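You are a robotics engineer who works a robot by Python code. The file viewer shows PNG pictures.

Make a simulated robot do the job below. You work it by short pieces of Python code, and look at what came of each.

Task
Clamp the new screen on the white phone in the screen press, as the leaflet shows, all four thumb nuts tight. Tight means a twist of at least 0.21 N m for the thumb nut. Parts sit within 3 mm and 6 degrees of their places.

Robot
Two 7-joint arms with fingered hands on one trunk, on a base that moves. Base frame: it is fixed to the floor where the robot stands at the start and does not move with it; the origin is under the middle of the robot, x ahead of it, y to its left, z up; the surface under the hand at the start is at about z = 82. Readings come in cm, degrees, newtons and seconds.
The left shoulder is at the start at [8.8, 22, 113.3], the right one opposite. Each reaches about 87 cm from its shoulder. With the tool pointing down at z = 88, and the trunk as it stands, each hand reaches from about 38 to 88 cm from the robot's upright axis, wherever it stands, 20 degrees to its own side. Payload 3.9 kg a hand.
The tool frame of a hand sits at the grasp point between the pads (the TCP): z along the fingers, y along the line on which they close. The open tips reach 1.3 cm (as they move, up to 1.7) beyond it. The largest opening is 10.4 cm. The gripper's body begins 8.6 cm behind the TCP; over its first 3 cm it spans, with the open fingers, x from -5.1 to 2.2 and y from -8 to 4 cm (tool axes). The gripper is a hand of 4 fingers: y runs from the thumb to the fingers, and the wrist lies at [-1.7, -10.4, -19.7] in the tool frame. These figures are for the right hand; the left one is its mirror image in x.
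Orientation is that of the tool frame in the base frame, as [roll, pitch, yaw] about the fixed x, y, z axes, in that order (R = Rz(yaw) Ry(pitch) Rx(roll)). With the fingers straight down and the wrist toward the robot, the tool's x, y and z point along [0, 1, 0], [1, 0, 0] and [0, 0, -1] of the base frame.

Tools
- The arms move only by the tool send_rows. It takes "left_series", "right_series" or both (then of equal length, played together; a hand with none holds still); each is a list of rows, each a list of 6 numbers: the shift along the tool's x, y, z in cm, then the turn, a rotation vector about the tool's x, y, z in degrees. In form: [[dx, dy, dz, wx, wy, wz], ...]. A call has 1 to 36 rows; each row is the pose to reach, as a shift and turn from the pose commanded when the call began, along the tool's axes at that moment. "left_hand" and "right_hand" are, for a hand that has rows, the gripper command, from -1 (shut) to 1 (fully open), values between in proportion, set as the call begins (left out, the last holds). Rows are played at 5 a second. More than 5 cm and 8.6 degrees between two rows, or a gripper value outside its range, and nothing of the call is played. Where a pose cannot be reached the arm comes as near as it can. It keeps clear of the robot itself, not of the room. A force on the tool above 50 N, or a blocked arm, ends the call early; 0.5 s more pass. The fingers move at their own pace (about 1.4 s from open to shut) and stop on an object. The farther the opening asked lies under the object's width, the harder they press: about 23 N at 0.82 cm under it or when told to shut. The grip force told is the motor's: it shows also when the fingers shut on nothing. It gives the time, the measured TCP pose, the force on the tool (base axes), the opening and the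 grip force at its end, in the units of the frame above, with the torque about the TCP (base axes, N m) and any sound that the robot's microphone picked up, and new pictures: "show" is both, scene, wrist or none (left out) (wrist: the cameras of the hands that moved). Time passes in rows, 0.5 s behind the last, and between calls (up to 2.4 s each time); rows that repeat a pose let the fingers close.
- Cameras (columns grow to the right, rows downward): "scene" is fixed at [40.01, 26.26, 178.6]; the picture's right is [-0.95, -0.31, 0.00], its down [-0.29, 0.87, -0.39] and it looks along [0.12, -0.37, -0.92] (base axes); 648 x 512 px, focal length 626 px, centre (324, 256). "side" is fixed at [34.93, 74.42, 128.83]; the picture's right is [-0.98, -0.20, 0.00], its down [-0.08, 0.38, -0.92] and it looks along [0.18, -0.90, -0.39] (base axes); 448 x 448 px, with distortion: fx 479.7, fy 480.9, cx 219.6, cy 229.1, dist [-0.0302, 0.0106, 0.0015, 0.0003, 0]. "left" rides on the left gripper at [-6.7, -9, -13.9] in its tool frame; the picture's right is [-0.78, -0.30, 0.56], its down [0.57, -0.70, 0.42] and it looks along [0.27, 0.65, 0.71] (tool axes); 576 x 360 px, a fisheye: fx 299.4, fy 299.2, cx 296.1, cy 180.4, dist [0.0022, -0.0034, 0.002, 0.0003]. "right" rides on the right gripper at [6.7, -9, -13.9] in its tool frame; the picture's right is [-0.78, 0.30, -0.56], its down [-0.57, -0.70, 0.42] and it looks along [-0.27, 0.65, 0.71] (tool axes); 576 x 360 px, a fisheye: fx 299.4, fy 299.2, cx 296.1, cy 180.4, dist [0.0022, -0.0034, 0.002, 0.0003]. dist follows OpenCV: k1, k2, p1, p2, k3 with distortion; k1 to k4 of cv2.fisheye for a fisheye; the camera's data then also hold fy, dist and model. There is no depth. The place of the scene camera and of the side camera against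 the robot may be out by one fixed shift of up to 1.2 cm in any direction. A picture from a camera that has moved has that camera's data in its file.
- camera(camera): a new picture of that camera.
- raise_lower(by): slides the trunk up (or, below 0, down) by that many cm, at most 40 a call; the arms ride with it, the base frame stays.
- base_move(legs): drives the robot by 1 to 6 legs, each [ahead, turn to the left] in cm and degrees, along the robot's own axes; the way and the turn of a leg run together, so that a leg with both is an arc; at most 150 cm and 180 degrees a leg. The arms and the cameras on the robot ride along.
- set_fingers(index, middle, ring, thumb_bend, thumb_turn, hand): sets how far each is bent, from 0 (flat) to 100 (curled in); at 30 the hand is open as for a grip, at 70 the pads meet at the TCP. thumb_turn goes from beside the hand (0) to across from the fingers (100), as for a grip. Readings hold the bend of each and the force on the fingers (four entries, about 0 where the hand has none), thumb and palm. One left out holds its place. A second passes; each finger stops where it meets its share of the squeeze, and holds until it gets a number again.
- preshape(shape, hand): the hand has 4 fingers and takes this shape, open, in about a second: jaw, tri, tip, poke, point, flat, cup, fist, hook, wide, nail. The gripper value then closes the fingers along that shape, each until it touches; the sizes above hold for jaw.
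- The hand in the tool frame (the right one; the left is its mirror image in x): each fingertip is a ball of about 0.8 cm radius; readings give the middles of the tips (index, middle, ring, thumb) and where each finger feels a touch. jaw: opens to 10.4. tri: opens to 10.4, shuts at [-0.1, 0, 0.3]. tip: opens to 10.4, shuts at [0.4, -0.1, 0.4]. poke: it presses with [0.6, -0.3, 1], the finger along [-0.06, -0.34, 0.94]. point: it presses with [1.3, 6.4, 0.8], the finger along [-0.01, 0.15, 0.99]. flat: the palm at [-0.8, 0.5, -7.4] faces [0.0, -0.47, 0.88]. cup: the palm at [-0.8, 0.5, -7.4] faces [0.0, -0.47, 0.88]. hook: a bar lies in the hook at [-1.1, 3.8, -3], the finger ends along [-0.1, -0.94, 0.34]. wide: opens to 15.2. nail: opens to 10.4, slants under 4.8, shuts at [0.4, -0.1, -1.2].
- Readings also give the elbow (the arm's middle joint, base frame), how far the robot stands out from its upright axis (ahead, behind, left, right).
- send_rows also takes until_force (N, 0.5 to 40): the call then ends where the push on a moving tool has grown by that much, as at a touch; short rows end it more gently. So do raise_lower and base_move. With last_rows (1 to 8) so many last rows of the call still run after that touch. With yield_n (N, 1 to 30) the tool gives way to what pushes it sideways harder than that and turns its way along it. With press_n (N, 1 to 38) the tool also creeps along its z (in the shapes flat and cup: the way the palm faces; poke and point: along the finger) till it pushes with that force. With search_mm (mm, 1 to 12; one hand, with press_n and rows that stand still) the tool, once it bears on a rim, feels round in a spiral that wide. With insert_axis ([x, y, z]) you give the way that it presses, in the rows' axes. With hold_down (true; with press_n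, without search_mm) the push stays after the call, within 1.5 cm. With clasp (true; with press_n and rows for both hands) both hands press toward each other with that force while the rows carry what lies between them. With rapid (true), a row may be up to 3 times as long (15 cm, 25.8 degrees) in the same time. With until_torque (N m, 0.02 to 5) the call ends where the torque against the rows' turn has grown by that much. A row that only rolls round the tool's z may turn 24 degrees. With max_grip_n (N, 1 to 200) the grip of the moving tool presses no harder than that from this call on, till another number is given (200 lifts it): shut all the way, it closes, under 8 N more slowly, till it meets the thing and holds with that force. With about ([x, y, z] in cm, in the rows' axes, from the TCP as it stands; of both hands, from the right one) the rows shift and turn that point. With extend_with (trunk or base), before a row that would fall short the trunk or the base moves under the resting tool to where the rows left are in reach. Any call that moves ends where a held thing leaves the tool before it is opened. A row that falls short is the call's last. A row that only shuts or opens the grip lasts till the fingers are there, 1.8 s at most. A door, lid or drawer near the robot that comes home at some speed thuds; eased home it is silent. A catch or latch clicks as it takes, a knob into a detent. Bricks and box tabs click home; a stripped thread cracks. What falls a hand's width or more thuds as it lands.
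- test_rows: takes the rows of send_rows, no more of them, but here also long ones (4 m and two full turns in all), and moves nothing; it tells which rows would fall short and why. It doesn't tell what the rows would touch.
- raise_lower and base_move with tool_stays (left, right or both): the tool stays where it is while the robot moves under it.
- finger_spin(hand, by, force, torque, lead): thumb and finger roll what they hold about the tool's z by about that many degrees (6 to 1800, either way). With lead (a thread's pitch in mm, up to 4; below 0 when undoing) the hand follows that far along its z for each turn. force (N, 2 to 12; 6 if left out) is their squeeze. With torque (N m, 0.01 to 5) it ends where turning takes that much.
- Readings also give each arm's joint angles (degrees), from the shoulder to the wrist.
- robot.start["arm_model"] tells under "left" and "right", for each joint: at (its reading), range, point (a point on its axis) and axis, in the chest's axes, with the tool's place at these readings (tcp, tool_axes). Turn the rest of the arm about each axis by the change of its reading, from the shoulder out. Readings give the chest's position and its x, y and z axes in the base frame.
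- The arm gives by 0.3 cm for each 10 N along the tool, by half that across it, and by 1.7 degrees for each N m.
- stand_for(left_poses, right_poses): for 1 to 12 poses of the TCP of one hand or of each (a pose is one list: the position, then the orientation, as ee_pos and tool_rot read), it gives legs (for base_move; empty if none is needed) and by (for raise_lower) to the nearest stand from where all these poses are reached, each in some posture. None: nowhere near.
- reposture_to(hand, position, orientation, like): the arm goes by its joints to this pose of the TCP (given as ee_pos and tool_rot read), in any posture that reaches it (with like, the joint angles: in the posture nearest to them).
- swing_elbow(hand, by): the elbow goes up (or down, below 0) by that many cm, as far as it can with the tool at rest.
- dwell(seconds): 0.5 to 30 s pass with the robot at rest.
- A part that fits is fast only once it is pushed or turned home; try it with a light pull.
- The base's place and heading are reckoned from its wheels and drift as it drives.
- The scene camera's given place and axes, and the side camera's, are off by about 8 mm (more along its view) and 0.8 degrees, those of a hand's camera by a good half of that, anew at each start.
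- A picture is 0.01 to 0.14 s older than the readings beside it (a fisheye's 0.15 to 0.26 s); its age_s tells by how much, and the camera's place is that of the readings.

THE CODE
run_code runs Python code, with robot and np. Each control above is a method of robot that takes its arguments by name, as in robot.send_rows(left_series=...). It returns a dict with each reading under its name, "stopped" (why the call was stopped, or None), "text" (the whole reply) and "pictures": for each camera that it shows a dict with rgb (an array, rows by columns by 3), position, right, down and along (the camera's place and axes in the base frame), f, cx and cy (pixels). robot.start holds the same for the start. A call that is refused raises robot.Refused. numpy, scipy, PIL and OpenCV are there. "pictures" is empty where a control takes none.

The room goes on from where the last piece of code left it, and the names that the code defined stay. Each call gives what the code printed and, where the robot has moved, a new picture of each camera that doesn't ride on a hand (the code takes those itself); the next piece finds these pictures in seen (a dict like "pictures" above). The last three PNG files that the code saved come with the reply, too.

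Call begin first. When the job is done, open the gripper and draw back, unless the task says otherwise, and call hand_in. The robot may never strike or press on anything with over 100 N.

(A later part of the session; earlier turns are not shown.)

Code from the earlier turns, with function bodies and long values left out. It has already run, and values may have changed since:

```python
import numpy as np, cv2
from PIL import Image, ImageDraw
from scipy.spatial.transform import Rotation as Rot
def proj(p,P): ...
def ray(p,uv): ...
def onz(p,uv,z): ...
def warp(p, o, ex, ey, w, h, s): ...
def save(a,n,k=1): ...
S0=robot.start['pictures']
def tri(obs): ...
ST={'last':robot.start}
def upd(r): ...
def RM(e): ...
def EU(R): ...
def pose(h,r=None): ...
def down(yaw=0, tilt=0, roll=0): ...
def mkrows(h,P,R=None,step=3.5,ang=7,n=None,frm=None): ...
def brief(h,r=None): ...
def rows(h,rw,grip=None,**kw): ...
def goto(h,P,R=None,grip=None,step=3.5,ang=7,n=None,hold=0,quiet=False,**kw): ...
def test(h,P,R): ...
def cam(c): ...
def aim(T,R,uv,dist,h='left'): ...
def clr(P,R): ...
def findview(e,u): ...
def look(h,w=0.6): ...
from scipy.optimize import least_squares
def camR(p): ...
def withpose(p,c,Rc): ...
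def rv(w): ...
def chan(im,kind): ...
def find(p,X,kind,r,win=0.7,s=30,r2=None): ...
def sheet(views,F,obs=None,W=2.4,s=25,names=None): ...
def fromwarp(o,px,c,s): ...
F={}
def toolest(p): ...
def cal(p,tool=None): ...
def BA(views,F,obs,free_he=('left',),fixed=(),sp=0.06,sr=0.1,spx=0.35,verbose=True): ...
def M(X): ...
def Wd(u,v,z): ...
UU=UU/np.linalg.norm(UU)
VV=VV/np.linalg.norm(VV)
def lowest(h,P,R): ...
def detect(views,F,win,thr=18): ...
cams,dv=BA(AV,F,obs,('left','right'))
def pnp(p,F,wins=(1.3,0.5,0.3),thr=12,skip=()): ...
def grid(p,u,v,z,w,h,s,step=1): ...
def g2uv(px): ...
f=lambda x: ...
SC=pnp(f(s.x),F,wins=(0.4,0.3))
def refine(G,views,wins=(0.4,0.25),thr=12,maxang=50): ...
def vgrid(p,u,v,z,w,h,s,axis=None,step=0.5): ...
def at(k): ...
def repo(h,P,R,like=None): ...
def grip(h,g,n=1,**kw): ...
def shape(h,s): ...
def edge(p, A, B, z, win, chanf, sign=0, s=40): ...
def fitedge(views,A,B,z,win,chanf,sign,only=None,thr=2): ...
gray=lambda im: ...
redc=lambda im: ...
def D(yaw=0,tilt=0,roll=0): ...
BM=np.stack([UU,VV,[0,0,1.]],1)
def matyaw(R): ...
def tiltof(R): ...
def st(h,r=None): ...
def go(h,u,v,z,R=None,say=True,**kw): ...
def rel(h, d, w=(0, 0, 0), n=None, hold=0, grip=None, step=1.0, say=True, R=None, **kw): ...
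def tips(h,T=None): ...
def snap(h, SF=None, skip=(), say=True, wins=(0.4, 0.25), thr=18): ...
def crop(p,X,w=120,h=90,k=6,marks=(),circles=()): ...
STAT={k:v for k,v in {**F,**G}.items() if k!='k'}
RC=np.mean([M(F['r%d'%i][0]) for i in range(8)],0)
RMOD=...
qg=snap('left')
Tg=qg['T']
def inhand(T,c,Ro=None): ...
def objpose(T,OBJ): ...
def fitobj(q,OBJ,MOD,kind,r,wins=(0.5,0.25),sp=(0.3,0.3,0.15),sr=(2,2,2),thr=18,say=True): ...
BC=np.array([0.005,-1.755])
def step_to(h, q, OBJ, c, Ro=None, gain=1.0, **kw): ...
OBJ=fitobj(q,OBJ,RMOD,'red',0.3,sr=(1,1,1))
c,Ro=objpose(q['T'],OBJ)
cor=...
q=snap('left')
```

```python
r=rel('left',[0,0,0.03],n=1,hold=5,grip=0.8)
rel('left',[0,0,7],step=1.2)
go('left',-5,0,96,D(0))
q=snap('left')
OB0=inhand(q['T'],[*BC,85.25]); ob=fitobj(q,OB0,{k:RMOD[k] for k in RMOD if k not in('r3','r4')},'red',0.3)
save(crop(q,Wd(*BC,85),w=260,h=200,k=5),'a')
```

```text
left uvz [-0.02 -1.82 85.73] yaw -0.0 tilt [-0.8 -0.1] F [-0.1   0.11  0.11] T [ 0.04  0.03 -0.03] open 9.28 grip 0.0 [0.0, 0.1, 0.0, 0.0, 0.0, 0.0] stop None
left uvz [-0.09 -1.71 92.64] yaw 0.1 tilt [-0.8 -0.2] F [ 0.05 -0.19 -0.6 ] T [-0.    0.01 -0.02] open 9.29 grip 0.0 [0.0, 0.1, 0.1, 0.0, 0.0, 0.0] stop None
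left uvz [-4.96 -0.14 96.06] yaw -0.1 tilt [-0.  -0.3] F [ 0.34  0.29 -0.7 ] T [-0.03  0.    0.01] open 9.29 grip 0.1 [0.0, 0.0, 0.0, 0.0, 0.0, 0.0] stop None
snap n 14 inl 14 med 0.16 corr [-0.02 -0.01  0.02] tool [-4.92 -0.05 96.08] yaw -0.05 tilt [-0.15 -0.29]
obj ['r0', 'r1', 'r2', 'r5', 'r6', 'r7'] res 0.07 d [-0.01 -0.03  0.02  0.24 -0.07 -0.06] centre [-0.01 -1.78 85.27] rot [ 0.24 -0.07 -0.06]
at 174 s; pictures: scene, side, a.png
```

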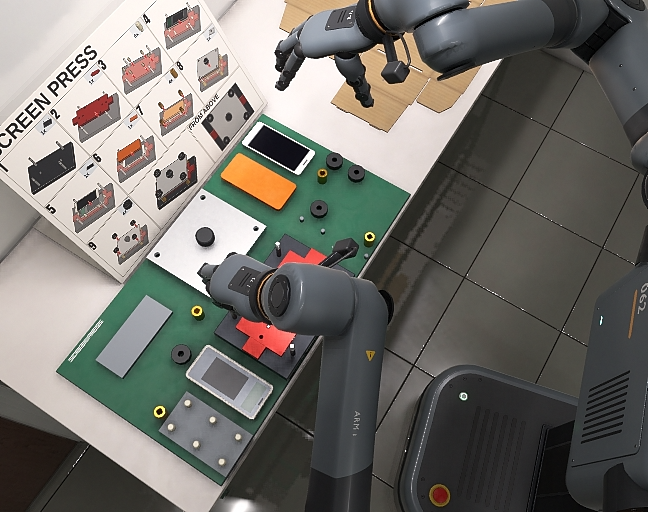

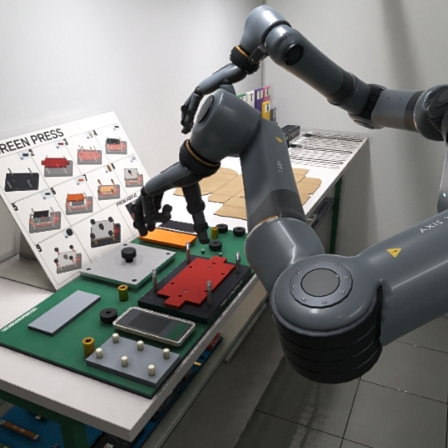

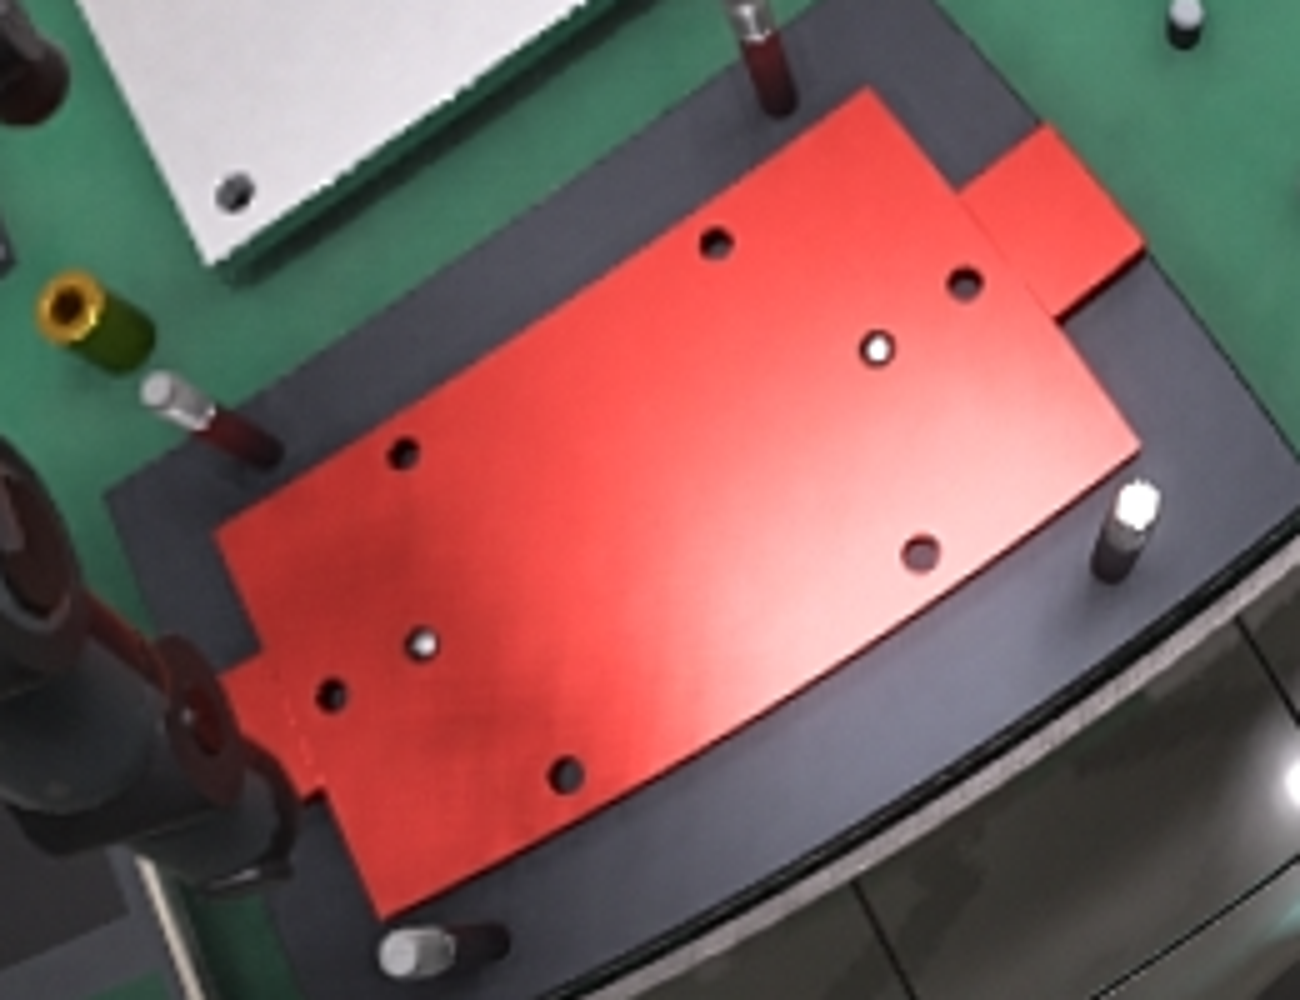

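```python
for k in ('d0','d1'): STAT.pop(k,None)
c,Ro=objpose(q['T'],ob)
for k in RMOD:
    if k not in ('r3','r4'): STAT[k]=[Wd(BC[0]+RMOD[k][0],BC[1]+RMOD[k][1],85.25),'red',0.3]
lib6=r'''
def handcaps(h,shape,op):
    # rough capsules (a,b,r) in the tool frame; op = opening
    y=op/2+0.8; k=np.clip((6.5-op)/5,0,1)
    ix=-0.8-0.04*op
    C=[((ix,y-0.08,0.4),(ix-.1,y+0.7+0.8*k,-1.1+0.3*k),0.88),((ix-.1,y+0.7+0.8*k,-1.1+0.3*k),(-1.1,y+1.1+1.6*k,-3.8+0.5*k),1.0),((-1.1,y+1.1+1.6*k,-3.8+0.5*k),(-1.2,3.5,-8),1.1),
       ((0,-y-0.08,0.33),(0,-y-0.1-0.9*k,-1.6),0.88),((0,-y-0.1-0.9*k,-1.6),(0,-y+0.2-2.2*k,-5),1.1),((0,-y+0.2-2.2*k,-5),(0,-3.5,-9),1.7),
       ((3.2,3.1,-2.7),(3.1,0,-3.4),0.98),((3.2,3.1,-2.7),(3.3,3.4,-7),1.0)]
    if shape=='tip': C+=[((1.1,3.4,-1.9),(1.1,0.25,-2.6),0.98),((1.1,3.4,-1.9),(1.1,3.6,-7),1.0)]
    else: C+=[((1.1,y,0.4),(1.1,y+1.3+0.5*k,-1+0.4*k),0.88),((1.1,y+1.3+0.5*k,-1+0.4*k),(1.1,y+1.8+1.6*k,-3.6+0.6*k),1.0),((1.1,y+1.8+1.6*k,-3.6+0.6*k),(1.1,3.5,-8),1.1)]
    s=np.array([1 if h=='left' else -1,1,1]); pts=[]
    for a,b,r in C:
        for t in np.linspace(0,1,7): pts.append(np.r_[(np.array(a)*(1-t)+np.array(b)*t)*s,r])
    return np.array(pts)
def clearance(h,shape,op,t,R,OB):
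    H=handcaps(h,shape,op); P=M(t+H[:,:3]@R.T); out={}
    for k,o in OB.items():
        if len(o)==4: dxy=np.maximum(np.hypot(P[:,0]-o[0],P[:,1]-o[1])-o[2],0); dz=np.maximum(P[:,2]-o[3],0)
        else: dxy=np.hypot(np.maximum(np.maximum(o[0]-P[:,0],P[:,0]-o[1]),0),np.maximum(np.maximum(o[2]-P[:,1],P[:,1]-o[3]),0)); dz=np.maximum(P[:,2]-o[4],0)
        out[k]=float((np.hypot(dxy,dz)-H[:,3]).min())
    k=min(out,key=out.get); return round(out[k],2),k
PIN={'left':np.array([-0.42,-0.1,0.38]),'right':np.array([0.42,-0.1,0.38])}
def tcpfor(h,c,R,off=None): return Wd(*c)-R@(PIN[h] if off is None else np.asarray(off))
'''
open('lib6.py','w').write(lib6); exec(lib6)
OBS={k:(*at(k),0.4,89.0) for k in('b0','b1','b2','b3')}
OBS.update({'s%d'%i:(*at('s%d'%i),0.8,85.35) for i in range(4)}); OBS.update({'n%d'%i:(*at('n%d'%i),1.45,84.45) for i in range(4)})
OBS.update({'p%d'%i:(*at('p%d'%i),0.5,85.3) for i in range(6)}); OBS['phone']=(-17.65,-11.9,-7.6,4.8,84.45); OBS['knob']=(1.9,14.87,1.45,86.8)
yaws=range(-75,61,15); print(list(yaws))
for k in ['p%d'%i for i in range(6)]:
    print(k,[clearance('left','tip',2.2,tcpfor('left',[*at(k),84.75],D(y)),D(y),{a:b for a,b in OBS.items() if a!=k})[0] for y in yaws])
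HOLE={k:BC+RMOD[k] for k in ('r0','r1','r2','r5','r6','r7')}
for k in HOLE:
    print(k,[clearance('left','tip',1.8,tcpfor('left',[*HOLE[k],86.15],D(y)),D(y),{**OBS,**{a:(*HOLE[a],0.5,86.7) for a in HOLE if a!=k}})[0] for y in yaws])
```

```text
[-75, -60, -45, -30, -15, 0, 15, 30, 45, 60]
p0 [-0.31, 0.16, 0.06, -0.59, -0.88, -0.88, -0.68, -0.11, 0.41, 0.91]
p1 [0.02, 0.1, 0.31, 0.66, 1.16, 0.88, 0.68, 0.39, -0.27, -0.47]
p2 [-0.31, 0.16, 0.94, 0.76, 0.62, 0.0, -0.08, 0.43, 1.23, 1.36]
p3 [0.02, 0.1, 0.31, 0.66, 0.62, -0.0, -0.08, 0.42, 0.98, 0.73]
p4 [-0.31, 0.16, 0.94, 0.76, 0.61, -0.0, -0.08, 0.43, 1.23, 1.36]
p5 [0.03, 0.11, 0.32, 0.67, 0.61, -0.0, -0.08, 0.43, 0.98, 0.73]
r0 [0.74, 0.47, -0.02, -0.18, -0.36, -0.29, -0.79, -0.98, -0.36, -1.0]
r1 [-0.98, -0.49, -1.0, -0.57, 0.28, 0.95, 1.44, 1.39, 1.11, 1.11]
r2 [0.23, -0.54, -0.33, 0.14, 0.56, -0.08, 0.23, 1.17, 1.11, 1.11]
r5 [0.6, 0.09, -0.68, -0.08, 0.23, 0.35, -0.12, 0.41, 0.21, 0.19]
r6 [0.17, -0.53, -0.87, -0.48, 0.2, 0.88, 0.35, -0.05, -0.24, -0.37]
r7 [0.83, 0.81, 0.29, 0.14, 0.56, 1.29, 1.02, 0.3, -0.41, -0.86]
at 174 s; pictures: none, as the robot has not moved
```

```python
print([ (y,clearance('left','tip',1.8,tcpfor('left',[*HOLE['r5'],86.15],D(y)),D(y),OBS)) for y in range(-90,61,15)])
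go('left',-18,0,96,D(-15))
shape('left','tip')
R=D(-15); P=tcpfor('left',[*at('p1'),88.0],R)
goto('left',P+[0,0,3],R,grip=-0.58,hold=3,quiet=True); goto('left',P,R,quiet=True); st('left')
q=snap('left'); print(q['used'],ST['last']['left_fingertips']); print(tips('left',q['T']))
tp=tips('left',q['T'])
a=crop(q,Wd(*at('p1'),86.3),w=130,h=130,k=6,marks=[Wd(*tp[0]),Wd(*tp[3])],circles=[(Wd(*at('p1'),85.1),0.5),(Wd(*at('p1'),83.85),0.5,(255,0,0))])
b=np.vstack([vgrid(q,*at('p1'),84.6,3,3,130,step=0.25),vgrid(cams[11],*at('p3'),84.6,3,3,130,step=0.25)])
save(np.hstack([a,b]),'a'); save(q['rgb'],'b',1.5)
```

```text
[(-90, (0.86, 'b1')), (-75, (0.6, 'b1')), (-60, (0.09, 'b1')), (-45, (-0.68, 'b1')), (-30, (-0.08, 'b1')), (-15, (0.23, 'b1')), (0, (0.35, 'b1')), (15, (-0.12, 'b1')), (30, (0.41, 'b1')), (45, (1.41, 'b1')), (60, (1.55, 'b3'))]
left uvz [-17.91   0.22  95.99] yaw -15.2 tilt [0.15 0.17] F [ 0.07  0.12 -0.6 ] T [-0.01  0.01  0.  ] open 9.29 grip 0.1 [0.0, 0.1, 0.0, 0.1, 0.0, 0.0] stop None
left uvz [-21.23   2.05  88.35] yaw -14.8 tilt [-0.2  -0.36] F [-0.24 -0.26  0.1 ] T [ 0.05 -0.01  0.  ] open 2.23 grip 0.1 [0.0, 0.0, 0.1, 0.0, 0.0, 0.0] stop None
snap n 10 inl 10 med 0.25 corr [0.06 0.03 0.06] tool [-21.12   2.01  88.42] yaw -14.87 tilt [-0.11 -0.37]
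{'p1': np.float64(0.4), 'p3': np.float64(0.0), 'p5': np.float64(0.2), 't2': np.float64(0.2), 't3': np.float64(0.5), 'r0': np.float64(0.3), 'r1': np.float64(0.0), 'r2': np.float64(0.2), 'r5': np.float64(0.3), 'r6': np.float64(0.3)} [[-0.82, 1.64, 0.34], [1.1, -0.4, -4.62], [2.99, -0.7, -5.46], [-0.02, -1.9, 0.29]]
[[-19.91   3.38  88.07]
 [-22.28   1.93  93.04]
 [-24.18   2.13  93.88]
 [-21.59   0.17  88.14]]
at 180 s; pictures: scene, side, a.png, b.png
```

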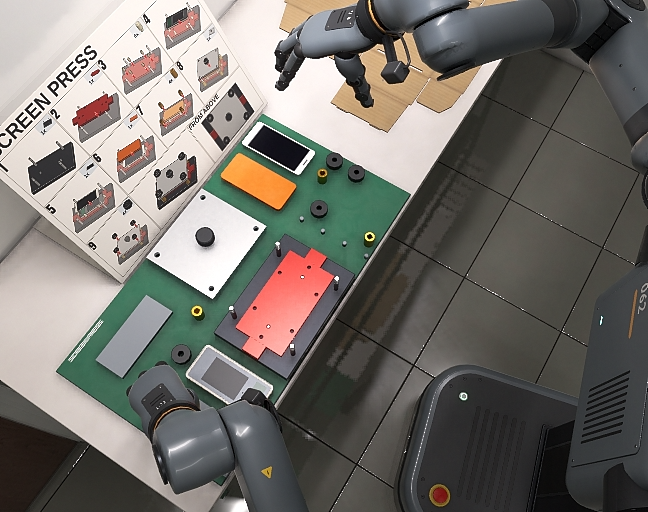

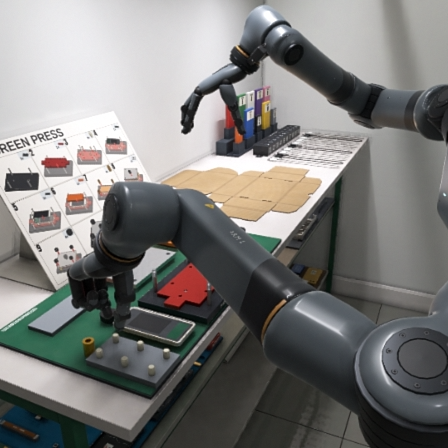

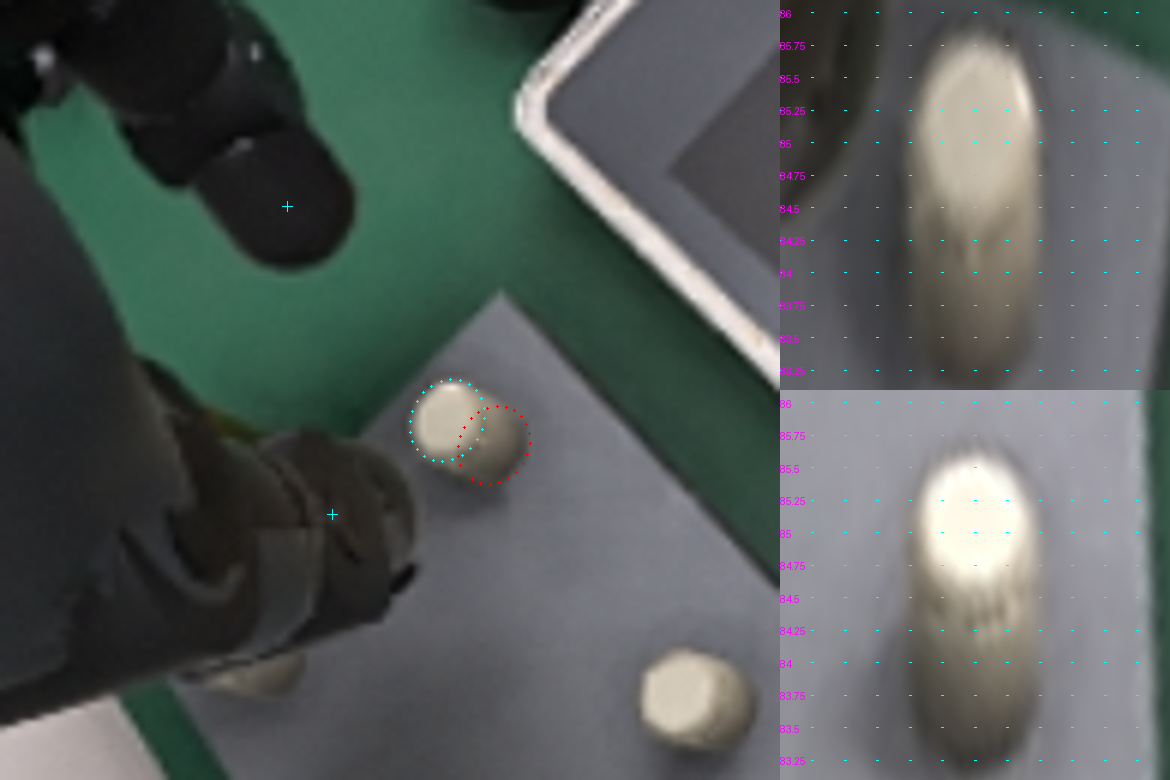

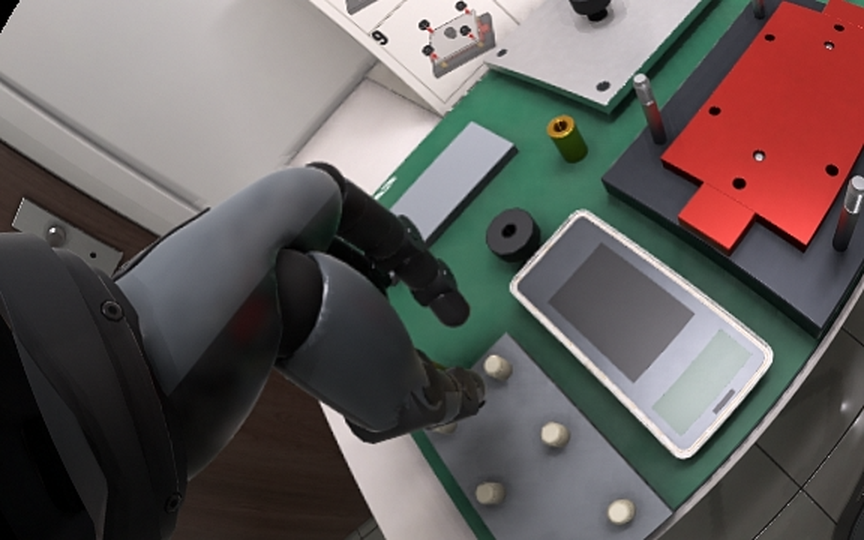

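```python
PIN['left']=np.array([-0.42,-0.12,0.35]); PIN['right']=np.array([0.42,-0.12,0.35])
def pinch_to(h,q,c,R,off=None,**kw):
    t,R0=q['T']; d=BM.T@(tcpfor(h,c,R,off)-t); w=BM.T@Rot.from_matrix(R@R0.T).as_rotvec(degrees=True)
    return rel(h,d,w,R=R0,**{'say':False,**kw})
pinch_to('left',q,[*at('p1'),85.0],R,step=0.6,until_force=4)
q=snap('left',skip=('p1',))
pinch_to('left',q,[*at('p1'),84.45],R,step=0.05,until_force=2.5)
q1=snap('left',skip=('p1',)); print(tips('left',q1['T']),ST['last']['left_touch'] if 'left_touch' in ST['last'] else None); st('left')
save(crop(q1,Wd(*at('p1'),85),w=110,h=110,k=7),'a')
```

```text
snap n 6 inl 5 med 0.30 corr [ 0.05 -0.04  0.04] tool [-20.98   2.    85.37] yaw -14.88 tilt [0.02 0.22]
left uvz [-20.91   2.11  85.15] yaw -14.7 tilt [-0.05  0.22] F [-0.1  -0.02  0.1 ] T [-0.07 -0.03  0.02] open 1.89 grip 0.1 [0.0, 0.0, 0.0, 0.1, 1.0, 0.0] stop stopped in row 8 (left hand): the force on the tool changed by as much as was asked; the commanded pose now lies on the row's line, as far along as the tool got
snap n 6 inl 6 med 0.25 corr [0.04 0.04 0.07] tool [-20.96   2.02  85.15] yaw -14.83 tilt [0.02 0.2 ]
[[-19.75   3.62  84.73]
 [-22.12   1.9   89.77]
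 [-24.03   2.09  90.61]
 [-21.42   0.18  84.86]] [None, None, None, [-0.42, -2.35, 1.32]]
left uvz [-20.97   2.01  85.13] yaw -14.7 tilt [-0.05  0.22] F [-0.   -0.24  0.45] T [-0.01 -0.03 -0.01] open 2.2 grip 0.0 [0.0, 0.0, 0.1, 0.0, 0.5, 0.1] stop None
at 184 s; pictures: scene, side, a.png
```

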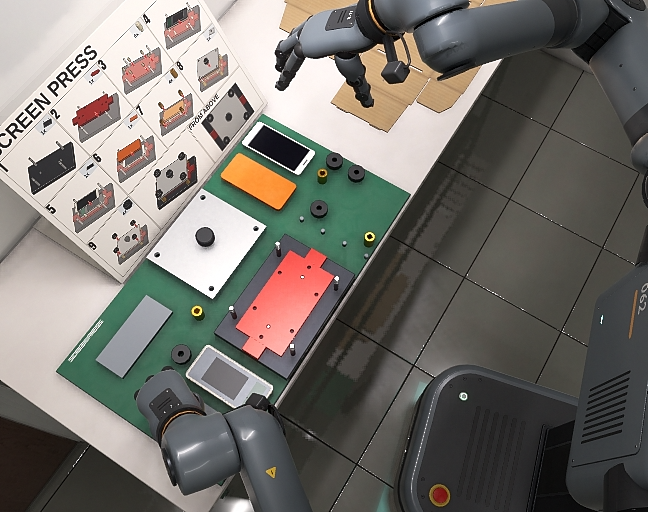

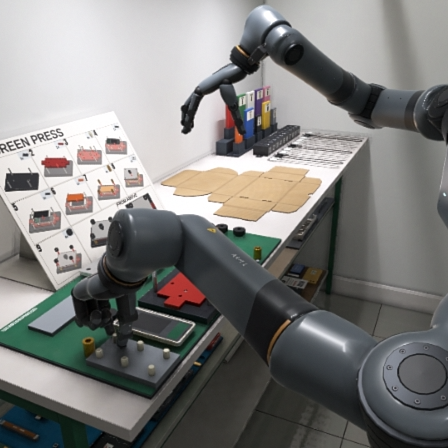

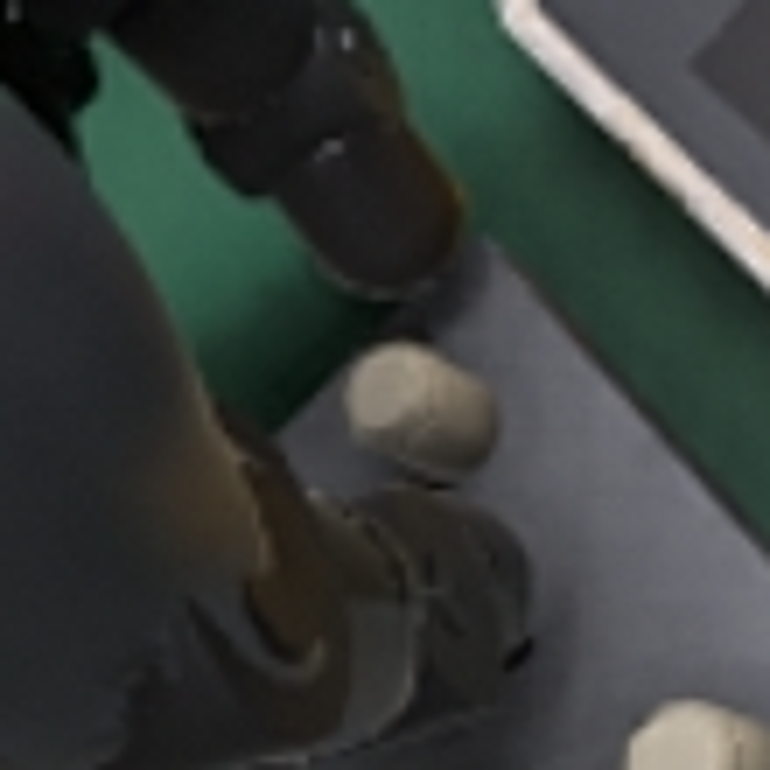

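```python
r=grip('left',-1,8,max_grip_n=7); st('left'); print(r['left_fingertips'],r.get('left_touch'))
qg=snap('left',skip=('p1',)); t,Rt=qg['T']; print('peg top in tool',Rt.T@(Wd(*at('p1'),85.13)-t))
PEG=inhand(qg['T'],[*at('p1'),83.85])
rel('left',[0,0,0.9],step=0.15,hold=2); r=rel('left',[0,0,2.5],step=0.5,hold=2); print(r['left_fingertips'],r.get('left_touch'))
STAT.pop('p1'); OBS.pop('p1')
q=snap('left')
def pegcirc(q,PEG):
    c,Ro=objpose(q['T'],PEG); return [(c+Ro[:,2]*1.28,0.33),(c,0.5,(255,0,0)),(c-Ro[:,2]*0.6,0.28,(255,255,0))]
save(np.hstack([crop(x,objpose(x['T'],PEG)[0],w=60,h=70,k=10,circles=pegcirc(x,PEG)) for x in (qg,q)]),'a')
```

```text
left uvz [-20.98   1.96  85.15] yaw -14.7 tilt [-0.05  0.22] F [ 0.19 -0.11  0.38] T [ 0.    0.   -0.02] open 0.87 grip 4.6 [2.7, 0.0, 0.0, 0.0, 3.5, 0.0] stop None
[[-0.83, 1.12, 0.4], [1.11, -0.21, -5.39], [3.05, -0.69, -6.14], [0.02, -0.83, 0.37]] [[-0.56, 0.71, 0.28], None, None, [-0.15, -0.31, 0.42]]
snap n 6 inl 5 med 0.29 corr [0.05 0.01 0.06] tool [-20.98   1.95  85.18] yaw -14.82 tilt [-0.02  0.21]
peg top in tool [-0.34 -0.09  0.05]
left uvz [-21.04   2.04  86.  ] yaw -14.7 tilt [-0.05  0.22] F [-0.17 -0.16 -0.13] T [0.01 0.02 0.  ] open 0.68 grip 6.8 [5.2, 0.1, 0.0, 0.0, 5.3, 0.2] stop None
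left uvz [-21.07   1.93  88.5 ] yaw -14.7 tilt [-0.05  0.22] F [ 0.34 -0.04  0.24] T [-0.02 -0.    0.01] open 0.7 grip 7.1 [6.3, 0.1, 0.0, 0.0, 6.4, 0.0] stop None
[[-0.84, 1.19, 0.38], [1.16, -0.32, -5.75], [2.98, -0.38, -6.39], [0.1, -0.73, 0.25]] [[-0.5, 0.71, 0.27], None, None, [-0.2, -0.32, 0.33]]
snap n 10 inl 9 med 0.25 corr [0.   0.03 0.08] tool [-21.01   1.96  88.54] yaw -14.86 tilt [0.03 0.24]
at 191 s; pictures: scene, side, a.png
```

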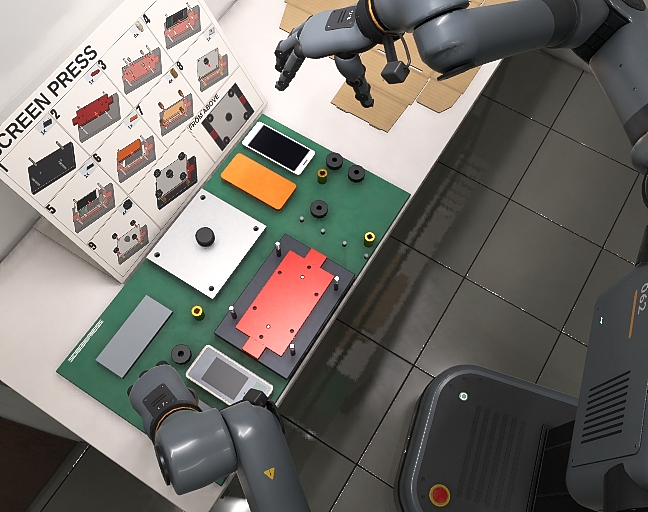

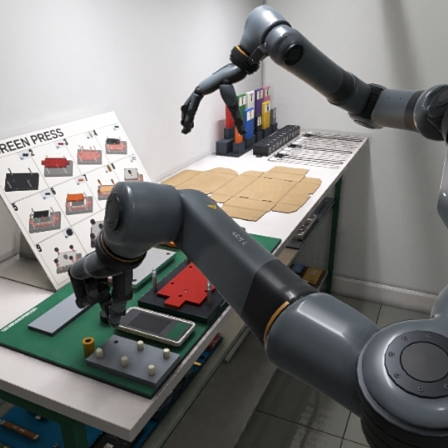

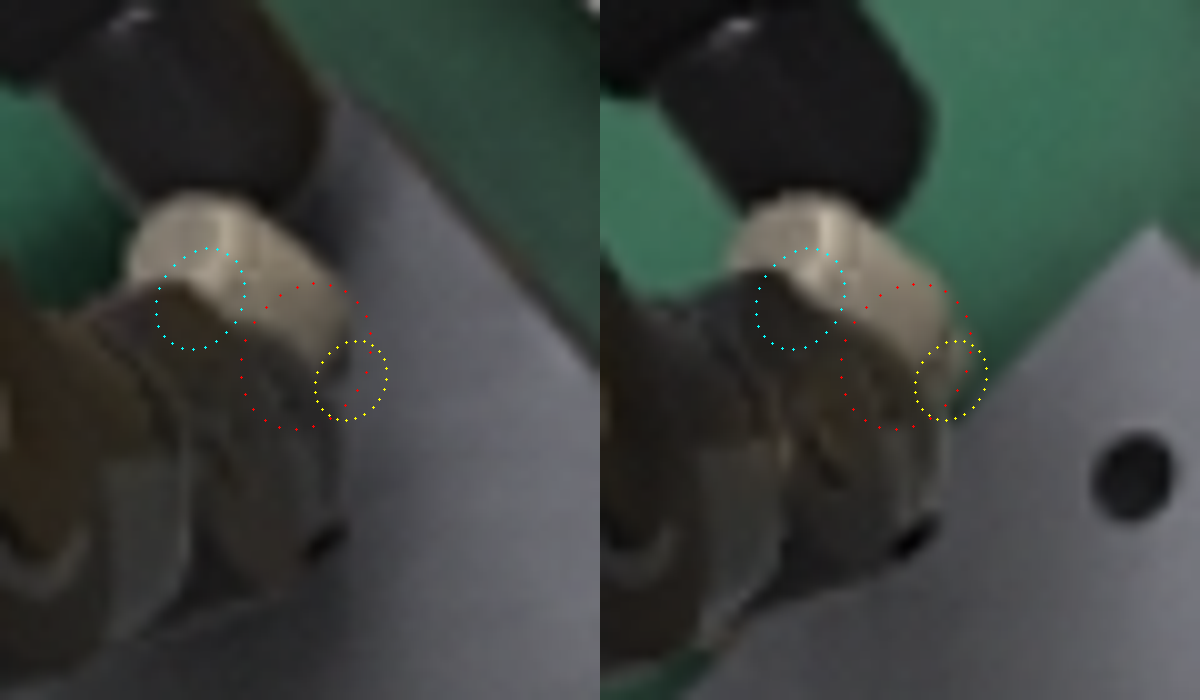

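```python
rel('left',[0,0,10],step=2.5,say=False)
# side camera fit from the start picture
sd0=dict(S0['side'])
manS={'p0':(247,877),'p1':(289,838),'p2':(311,897),'p3':(351,857),'p4':(378,918),'p5':(416,877),'d0':(463,729),'d1':(524,670),'t3':(336,701),'t1':(421,634),'t2':(220,671),'r2':(89,819),'r3':(110,804),'r6':(165,806),'r7':(234,754),'r5':(231,721),'r4':(208,735),'g0':(507,625),'g1':(551,633)}
X=np.array([F[k][0] for k in manS]); U=(np.array(list(manS.values()))+0.5)/2.5-0.5
f=lambda x:withpose(sd0,sd0['position']+x[:3],camR(sd0)@rv(x[3:]))
s=least_squares(lambda x:np.r_[((proj(f(x),X)-U)/0.5).ravel(),x[:3]/1.0,x[3:]/0.8],np.zeros(6),loss='soft_l1'); print(s.x,np.median(abs(s.fun))*.5)
SD=pnp(f(s.x),F,wins=(0.35,0.3),skip=[k for k in F if k[0] in 'pd'])
def side(): 
    p=cam('side'); return withpose(p,SD['position'],camR(SD))
def scene():
    p=cam('scene'); return withpose(p,SC['position'],camR(SC))
d=Wd(3,0,84.5)-SD['position']; d/=np.linalg.norm(d); STN=SD['position']+d*27; print(STN)
print(test('left',STN,down(15))); print(test('left',STN,down(-30)))
```

```text
[ 0.1  -1.46 -0.01 -0.62 -0.03  0.16] 0.14547397420594876
15 0.12 [-0.27  0.15 -0.35  0.19 -0.1   0.31]
[ 40.74  50.1  115.67]
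every row is in reach
left fingertips at the last pose, as now bent (base frame): [[42.2, 49.7, 115.3], [40.3, 51.1, 121.4], [39.7, 52.9, 122.1], [40.1, 50.0, 115.4]]
every row is in reach
left fingertips at the last pose, as now bent (base frame): [[41.5, 48.9, 115.3], [41.2, 51.2, 121.4], [42.0, 52.9, 122.1], [40.2, 50.6, 115.4]]
at 193 s; pictures: scene, side
```

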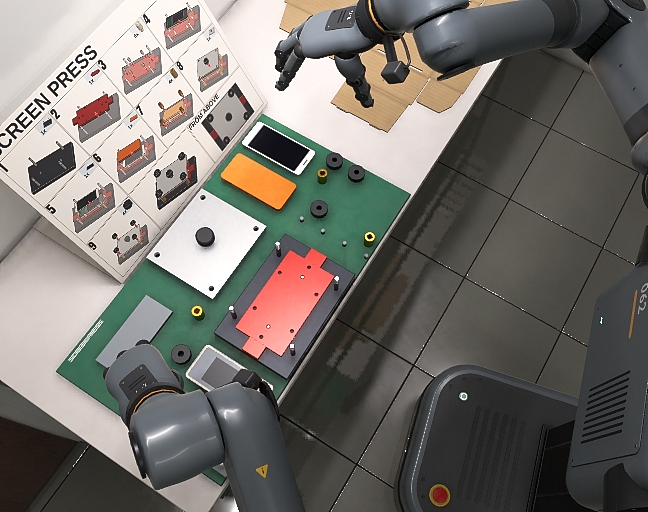

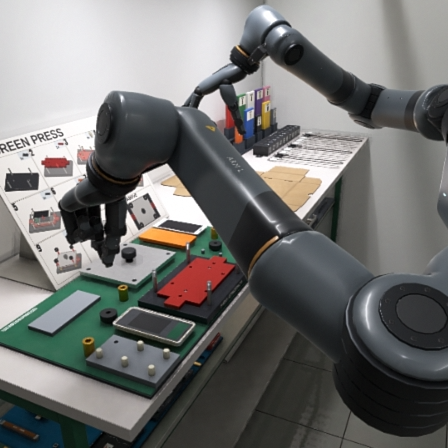

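```python
PV=[]
for R in (down(15,-10,20),down(60,-20,10)):
    print((R[:,2]).round(2),test('left',STN+[3,0,0],R)[:100].split('\n')[0])
```

```text
[ 0.07  0.37 -0.93] every row is in reach
[ 0.02  0.38 -0.93] every row is in reach
at 193 s; pictures: scene, side
```

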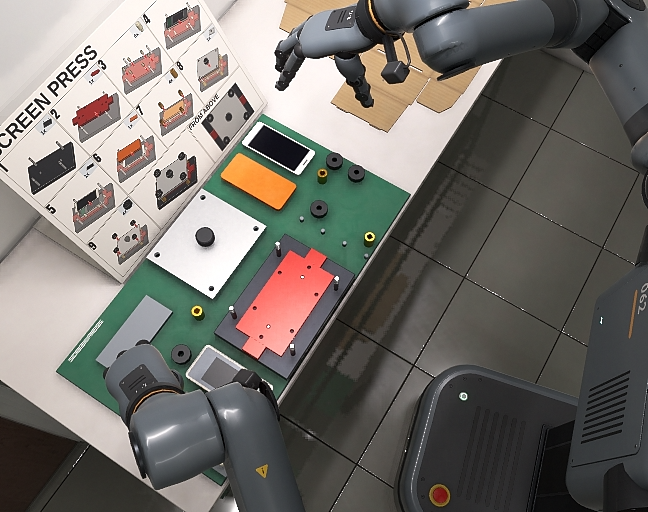

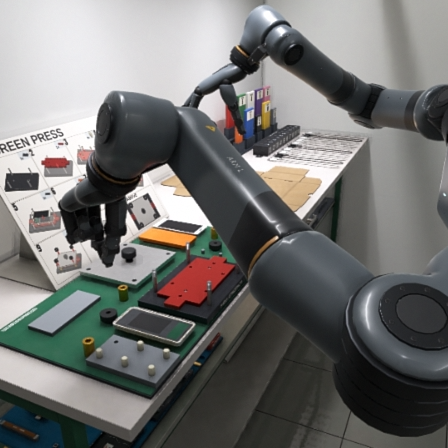

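```python
def toolview(p,T,c=(0,0,0.8),w=5,h=5,s=110,step=0.5):
    t,R=T; X=t+R@np.array(c); d=X-p['position']; ax=np.cross(R[:,2],d); ax/=np.linalg.norm(ax)
    if ax@p['right']<0: ax=-ax
    im=Image.fromarray(warp(p,X,ax,R[:,2],w,h,s)); dr=ImageDraw.Draw(im)
    for a in np.arange(-w/2,w/2,step):
        for b in np.arange(-h/2,h/2,step):
            x,y=(a+w/2)*s,(b+h/2)*s; dr.ellipse([x-1,y-1,x+1,y+1],fill=(0,255,255) if a or b else (255,0,255))
    print('right in tool',R.T@ax,'view in tool',R.T@d/np.linalg.norm(d)); return np.array(im)
ims=[]
for R in (down(15,-10,20),down(65,-20,10)):
    goto('left',STN+[0.5,0,0.5],R,quiet=True); pl=look('left'); T=toolest(pl); p=side(); PV.append((p,T,cal(pl)))
    ims.append(toolview(p,T))
print(ST['last']['left_fingertips'],ST['last']['left_touch'],ST['last']['left_joint angles'])
save(np.hstack(ims),'a')
```

```text
right in tool [ 0.06 -1.   -0.  ] view in tool [-0.99 -0.06  0.14]
right in tool [ 0.79 -0.61 -0.  ] view in tool [-0.61 -0.78  0.13]
[[-0.88, 1.12, 0.51], [1.16, -0.32, -5.75], [2.98, -0.38, -6.39], [-0.01, -0.9, 0.22]] [[-0.63, 0.74, 0.36], None, None, [-0.18, -0.35, 0.31]] [-27.3, 98.7, 47.7, 130.1, 52.7, -115.4, 83.4]
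at 199 s; pictures: scene, side, a.png
```

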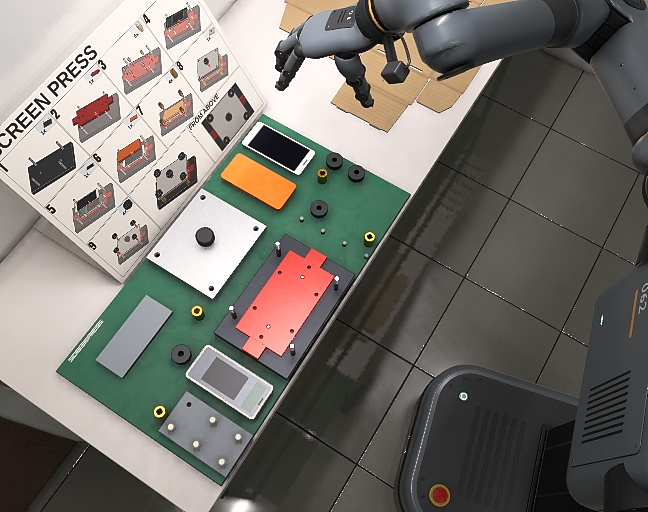

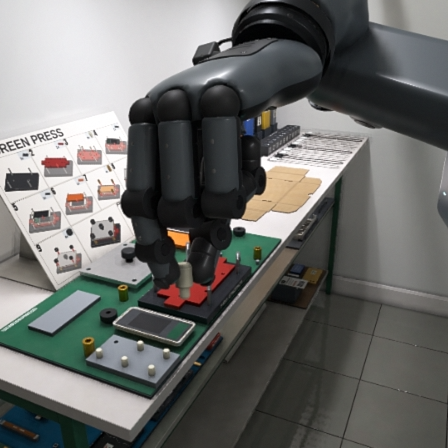

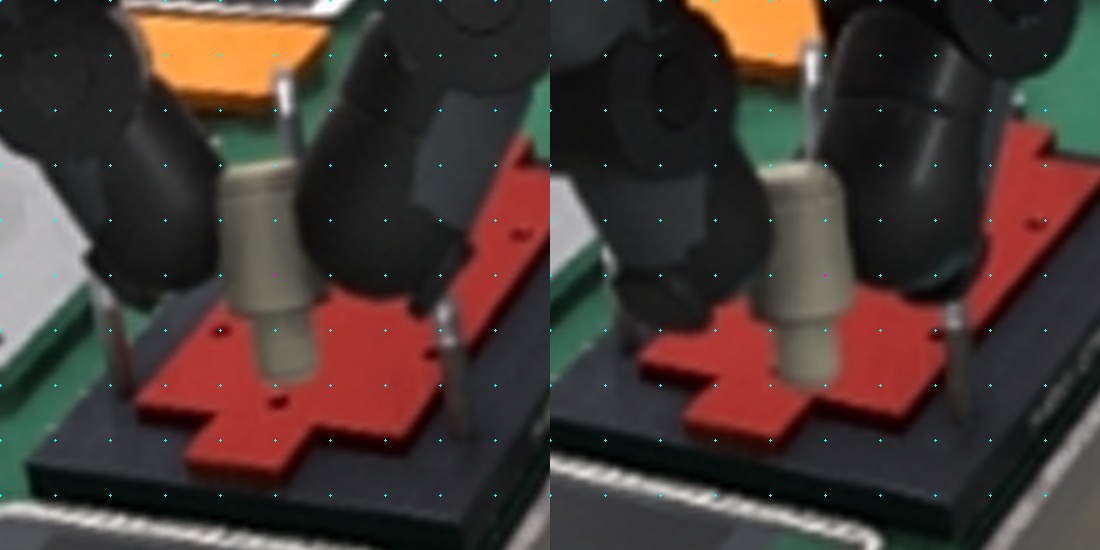

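```python
def outline(p,c,a,prof):
    # silhouettes of bodies of revolution: prof = list of lists of (s,r) along axis a from c
    a=np.asarray(a,float); a=a/np.linalg.norm(a); e1=np.cross(a,[1,0.1,0]); e1/=np.linalg.norm(e1); e2=np.cross(a,e1); th=np.linspace(0,2*np.pi,48)
    out=[]
    for pr in prof:
        P=np.vstack([c+a*s+r*(np.cos(th)[:,None]*e1+np.sin(th)[:,None]*e2) for s,r in pr])
        uv=proj(p,P).astype(np.float32); out.append(cv2.convexHull(uv)[:,0])
    return out
PEGP=[[(-1.28,0.36),(-1.08,0.5),(0,0.5)],[(0,0.28),(0.55,0.28),(0.63,0.22)],[(-1.28,0.36)]]
def overlay(p,T,c,a,prof=PEGP,w=50,k=11,gain=1.5,extra=()):
    t,R=T; C=t+R@np.asarray(c); m=proj(p,C); x0,y0=int(m[0]-w/2),int(m[1]-w/2)
    im=Image.fromarray(np.clip(p['rgb']*gain,0,255).astype(np.uint8)).crop((x0,y0,x0+w,y0+w)).resize((w*k,w*k),Image.BICUBIC); d=ImageDraw.Draw(im)
    for h in outline(p,C,R@np.asarray(a),prof)+list(extra):
        h=(np.vstack([h,h[:1]])-[x0,y0]+0.5)*k; L=np.r_[0,np.cumsum(np.linalg.norm(np.diff(h,axis=0),axis=1))]; s=np.arange(0,L[-1],9)
        for x,y in zip(np.interp(s,L,h[:,0]),np.interp(s,L,h[:,1])): d.ellipse([x-1,y-1,x+1,y+1],fill=(0,255,255))
    return np.array(im)
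c=[-0.38,0.05,1.25]; a=[-0.02,-0.14,1]
save(np.hstack([overlay(PV[0][0],PV[0][1],c,a),overlay(PV[1][0],PV[1][1],c,a),overlay(q,q['T'],c,a)]),'a')
```

```text
at 199 s; pictures: a.png
```

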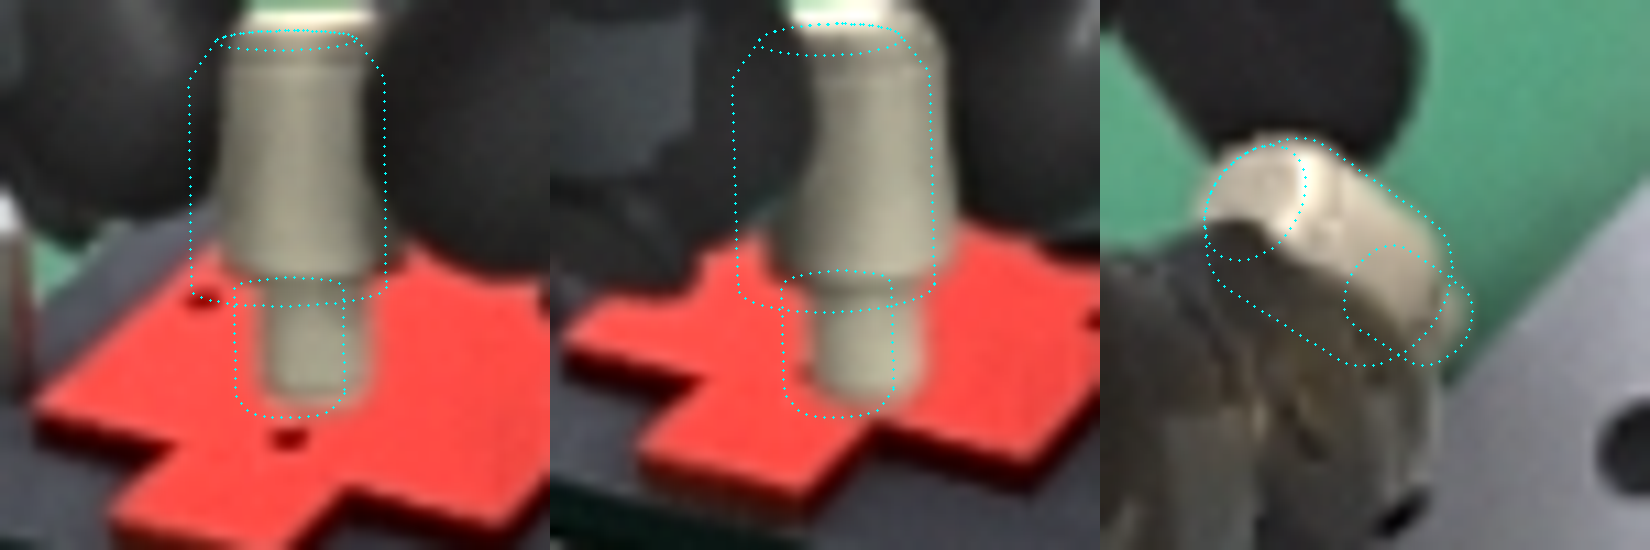

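```python
def mkobj(c,a):
    a=np.array(a,float); a/=np.linalg.norm(a); z=-a; x=np.cross([0,1,0],z); x/=np.linalg.norm(x); return np.array(c,float),np.stack([x,np.cross(z,x),z],1)
def upright(R,a):
    # turn R the least so that the tool-frame axis a points straight down
    w=R@np.array(a,float); w/=np.linalg.norm(w); v=np.cross(w,[0,0,-1]); n=np.linalg.norm(v)
    return R if n<1e-9 else Rot.from_rotvec(v/n*np.arcsin(n)).as_matrix()@R
pc,pa=np.array([-0.39,0.04,1.21]),np.array([-0.02,-0.14,1])
repo('left',[58,22,104],down(0),[50,70,-20,121,66,-95,50])
repo('right',[48,-42,108],down(-10),[30,80,0,123,70,-90,40])
for y in (-110,-100,-90,45,55):
    R=upright(D(y),pa); P=Wd(*HOLE['r5'],85.4)-R@pc
    print(y,clearance('left','tip',1.8,P,R,OBS),test('left',P,R).split('\n')[0][:200])
```

```text
left pos [ 57.95  21.92 103.98] rot [180.    0.   90.1] F [-0.9 -0.5  0.5] T [ 0.    0.   -0.01] open 0.78 grip 6.8 ff [5.9, 0.0, 0.0, 0.1, 5.9, 0.0] stop None
[45.6, 65.0, -26.1, 122.2, 56.9, -91.3, 52.6] [25.05, 45.56, 107.85]
right pos [ 48.14 -42.01 108.1 ] rot [180.    0.   79.9] F [-0.1 -0.5 -0.6] T [0.04 0.01 0.  ] open 10.36 grip 0.2 ff [0.0, 0.0, 0.1, 0.0, 0.1, 0.0] stop None
[-1.5, 78.7, 29.0, 126.1, 72.3, -90.5, 37.9] [9.17, -51.07, 108.74]
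-110 (1.13, 'b1') every row is in reach
-100 (0.91, 'b1') every row is in reach
-90 (0.92, 'b1') every row is in reach
45 (1.5, 'b1') every row is in reach
55 (1.27, 'b3') every row is in reach
at 204 s; pictures: scene, side
```

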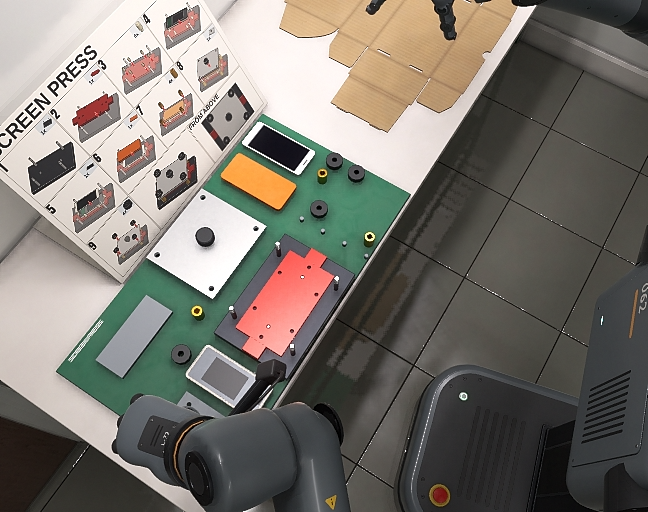

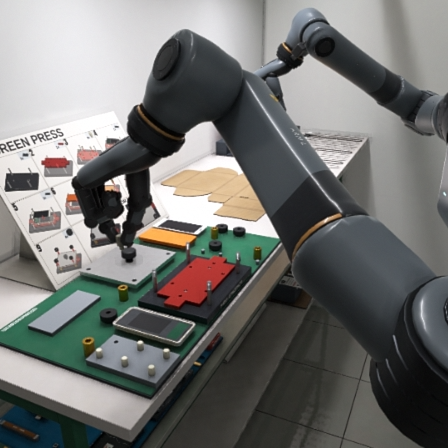

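```python
def hover(h,c,R,off,z0=95,zs=(87.3,86.1),skip=()):
    goto(h,tcpfor(h,[c[0],c[1],z0],R,off),R,quiet=True)
    goto(h,tcpfor(h,[c[0],c[1],zs[0]],R,off),R,quiet=True,step=1,until_force=5)
    q=snap(h,skip=skip)
    for z in zs[1:]:
        pinch_to(h,q,[c[0],c[1],z],R,off,step=0.4,until_force=4); q=snap(h,skip=skip)
    t,Rt=q['T']; print('point at',M(t+Rt@off),'err',M(t+Rt@off)[:2]-c[:2]); return q
R=upright(D(48),pa)
q=hover('left',HOLE['r5'],R,pc,skip=('r5',)); print(q['used']); st('left')
def holeout(q,k,z=85.25,r=0.31): return outline(q,Wd(*HOLE[k],z),[0,0,1],[[(0,r)]])
save(np.hstack([overlay(q,q['T'],pc,pa,extra=holeout(q,'r5')),np.array(Image.fromarray(q['rgb']).resize((880,550)))]),'a')
```

```text
snap n 7 inl 7 med 0.10 corr [-0.07 -0.01  0.02] tool [ 6.66 -2.16 88.62] yaw 47.70 tilt [-6.55  4.31]
snap n 7 inl 7 med 0.14 corr [-0.02 -0.01 -0.06] tool [ 6.66 -2.14 87.3 ] yaw 48.26 tilt [-6.87  4.57]
point at [ 6.74 -1.73 86.1 ] err [-0.    0.03]
{'g0': np.float64(0.3), 'g1': np.float64(0.1), 'g2': np.float64(0.0), 't0': np.float64(0.1), 't1': np.float64(0.4), 't3': np.float64(0.3), 'r1': np.float64(0.1)}
left uvz [ 6.62 -2.18 87.26] yaw 48.2 tilt [-6.9   4.54] F [ 0.17 -0.04 -0.16] T [-0.01 -0.03  0.  ] open 0.71 grip 7.2 [5.9, 0.0, 0.0, 0.1, 5.9, 0.1] stop None
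at 212 s; pictures: scene, side, a.png
```

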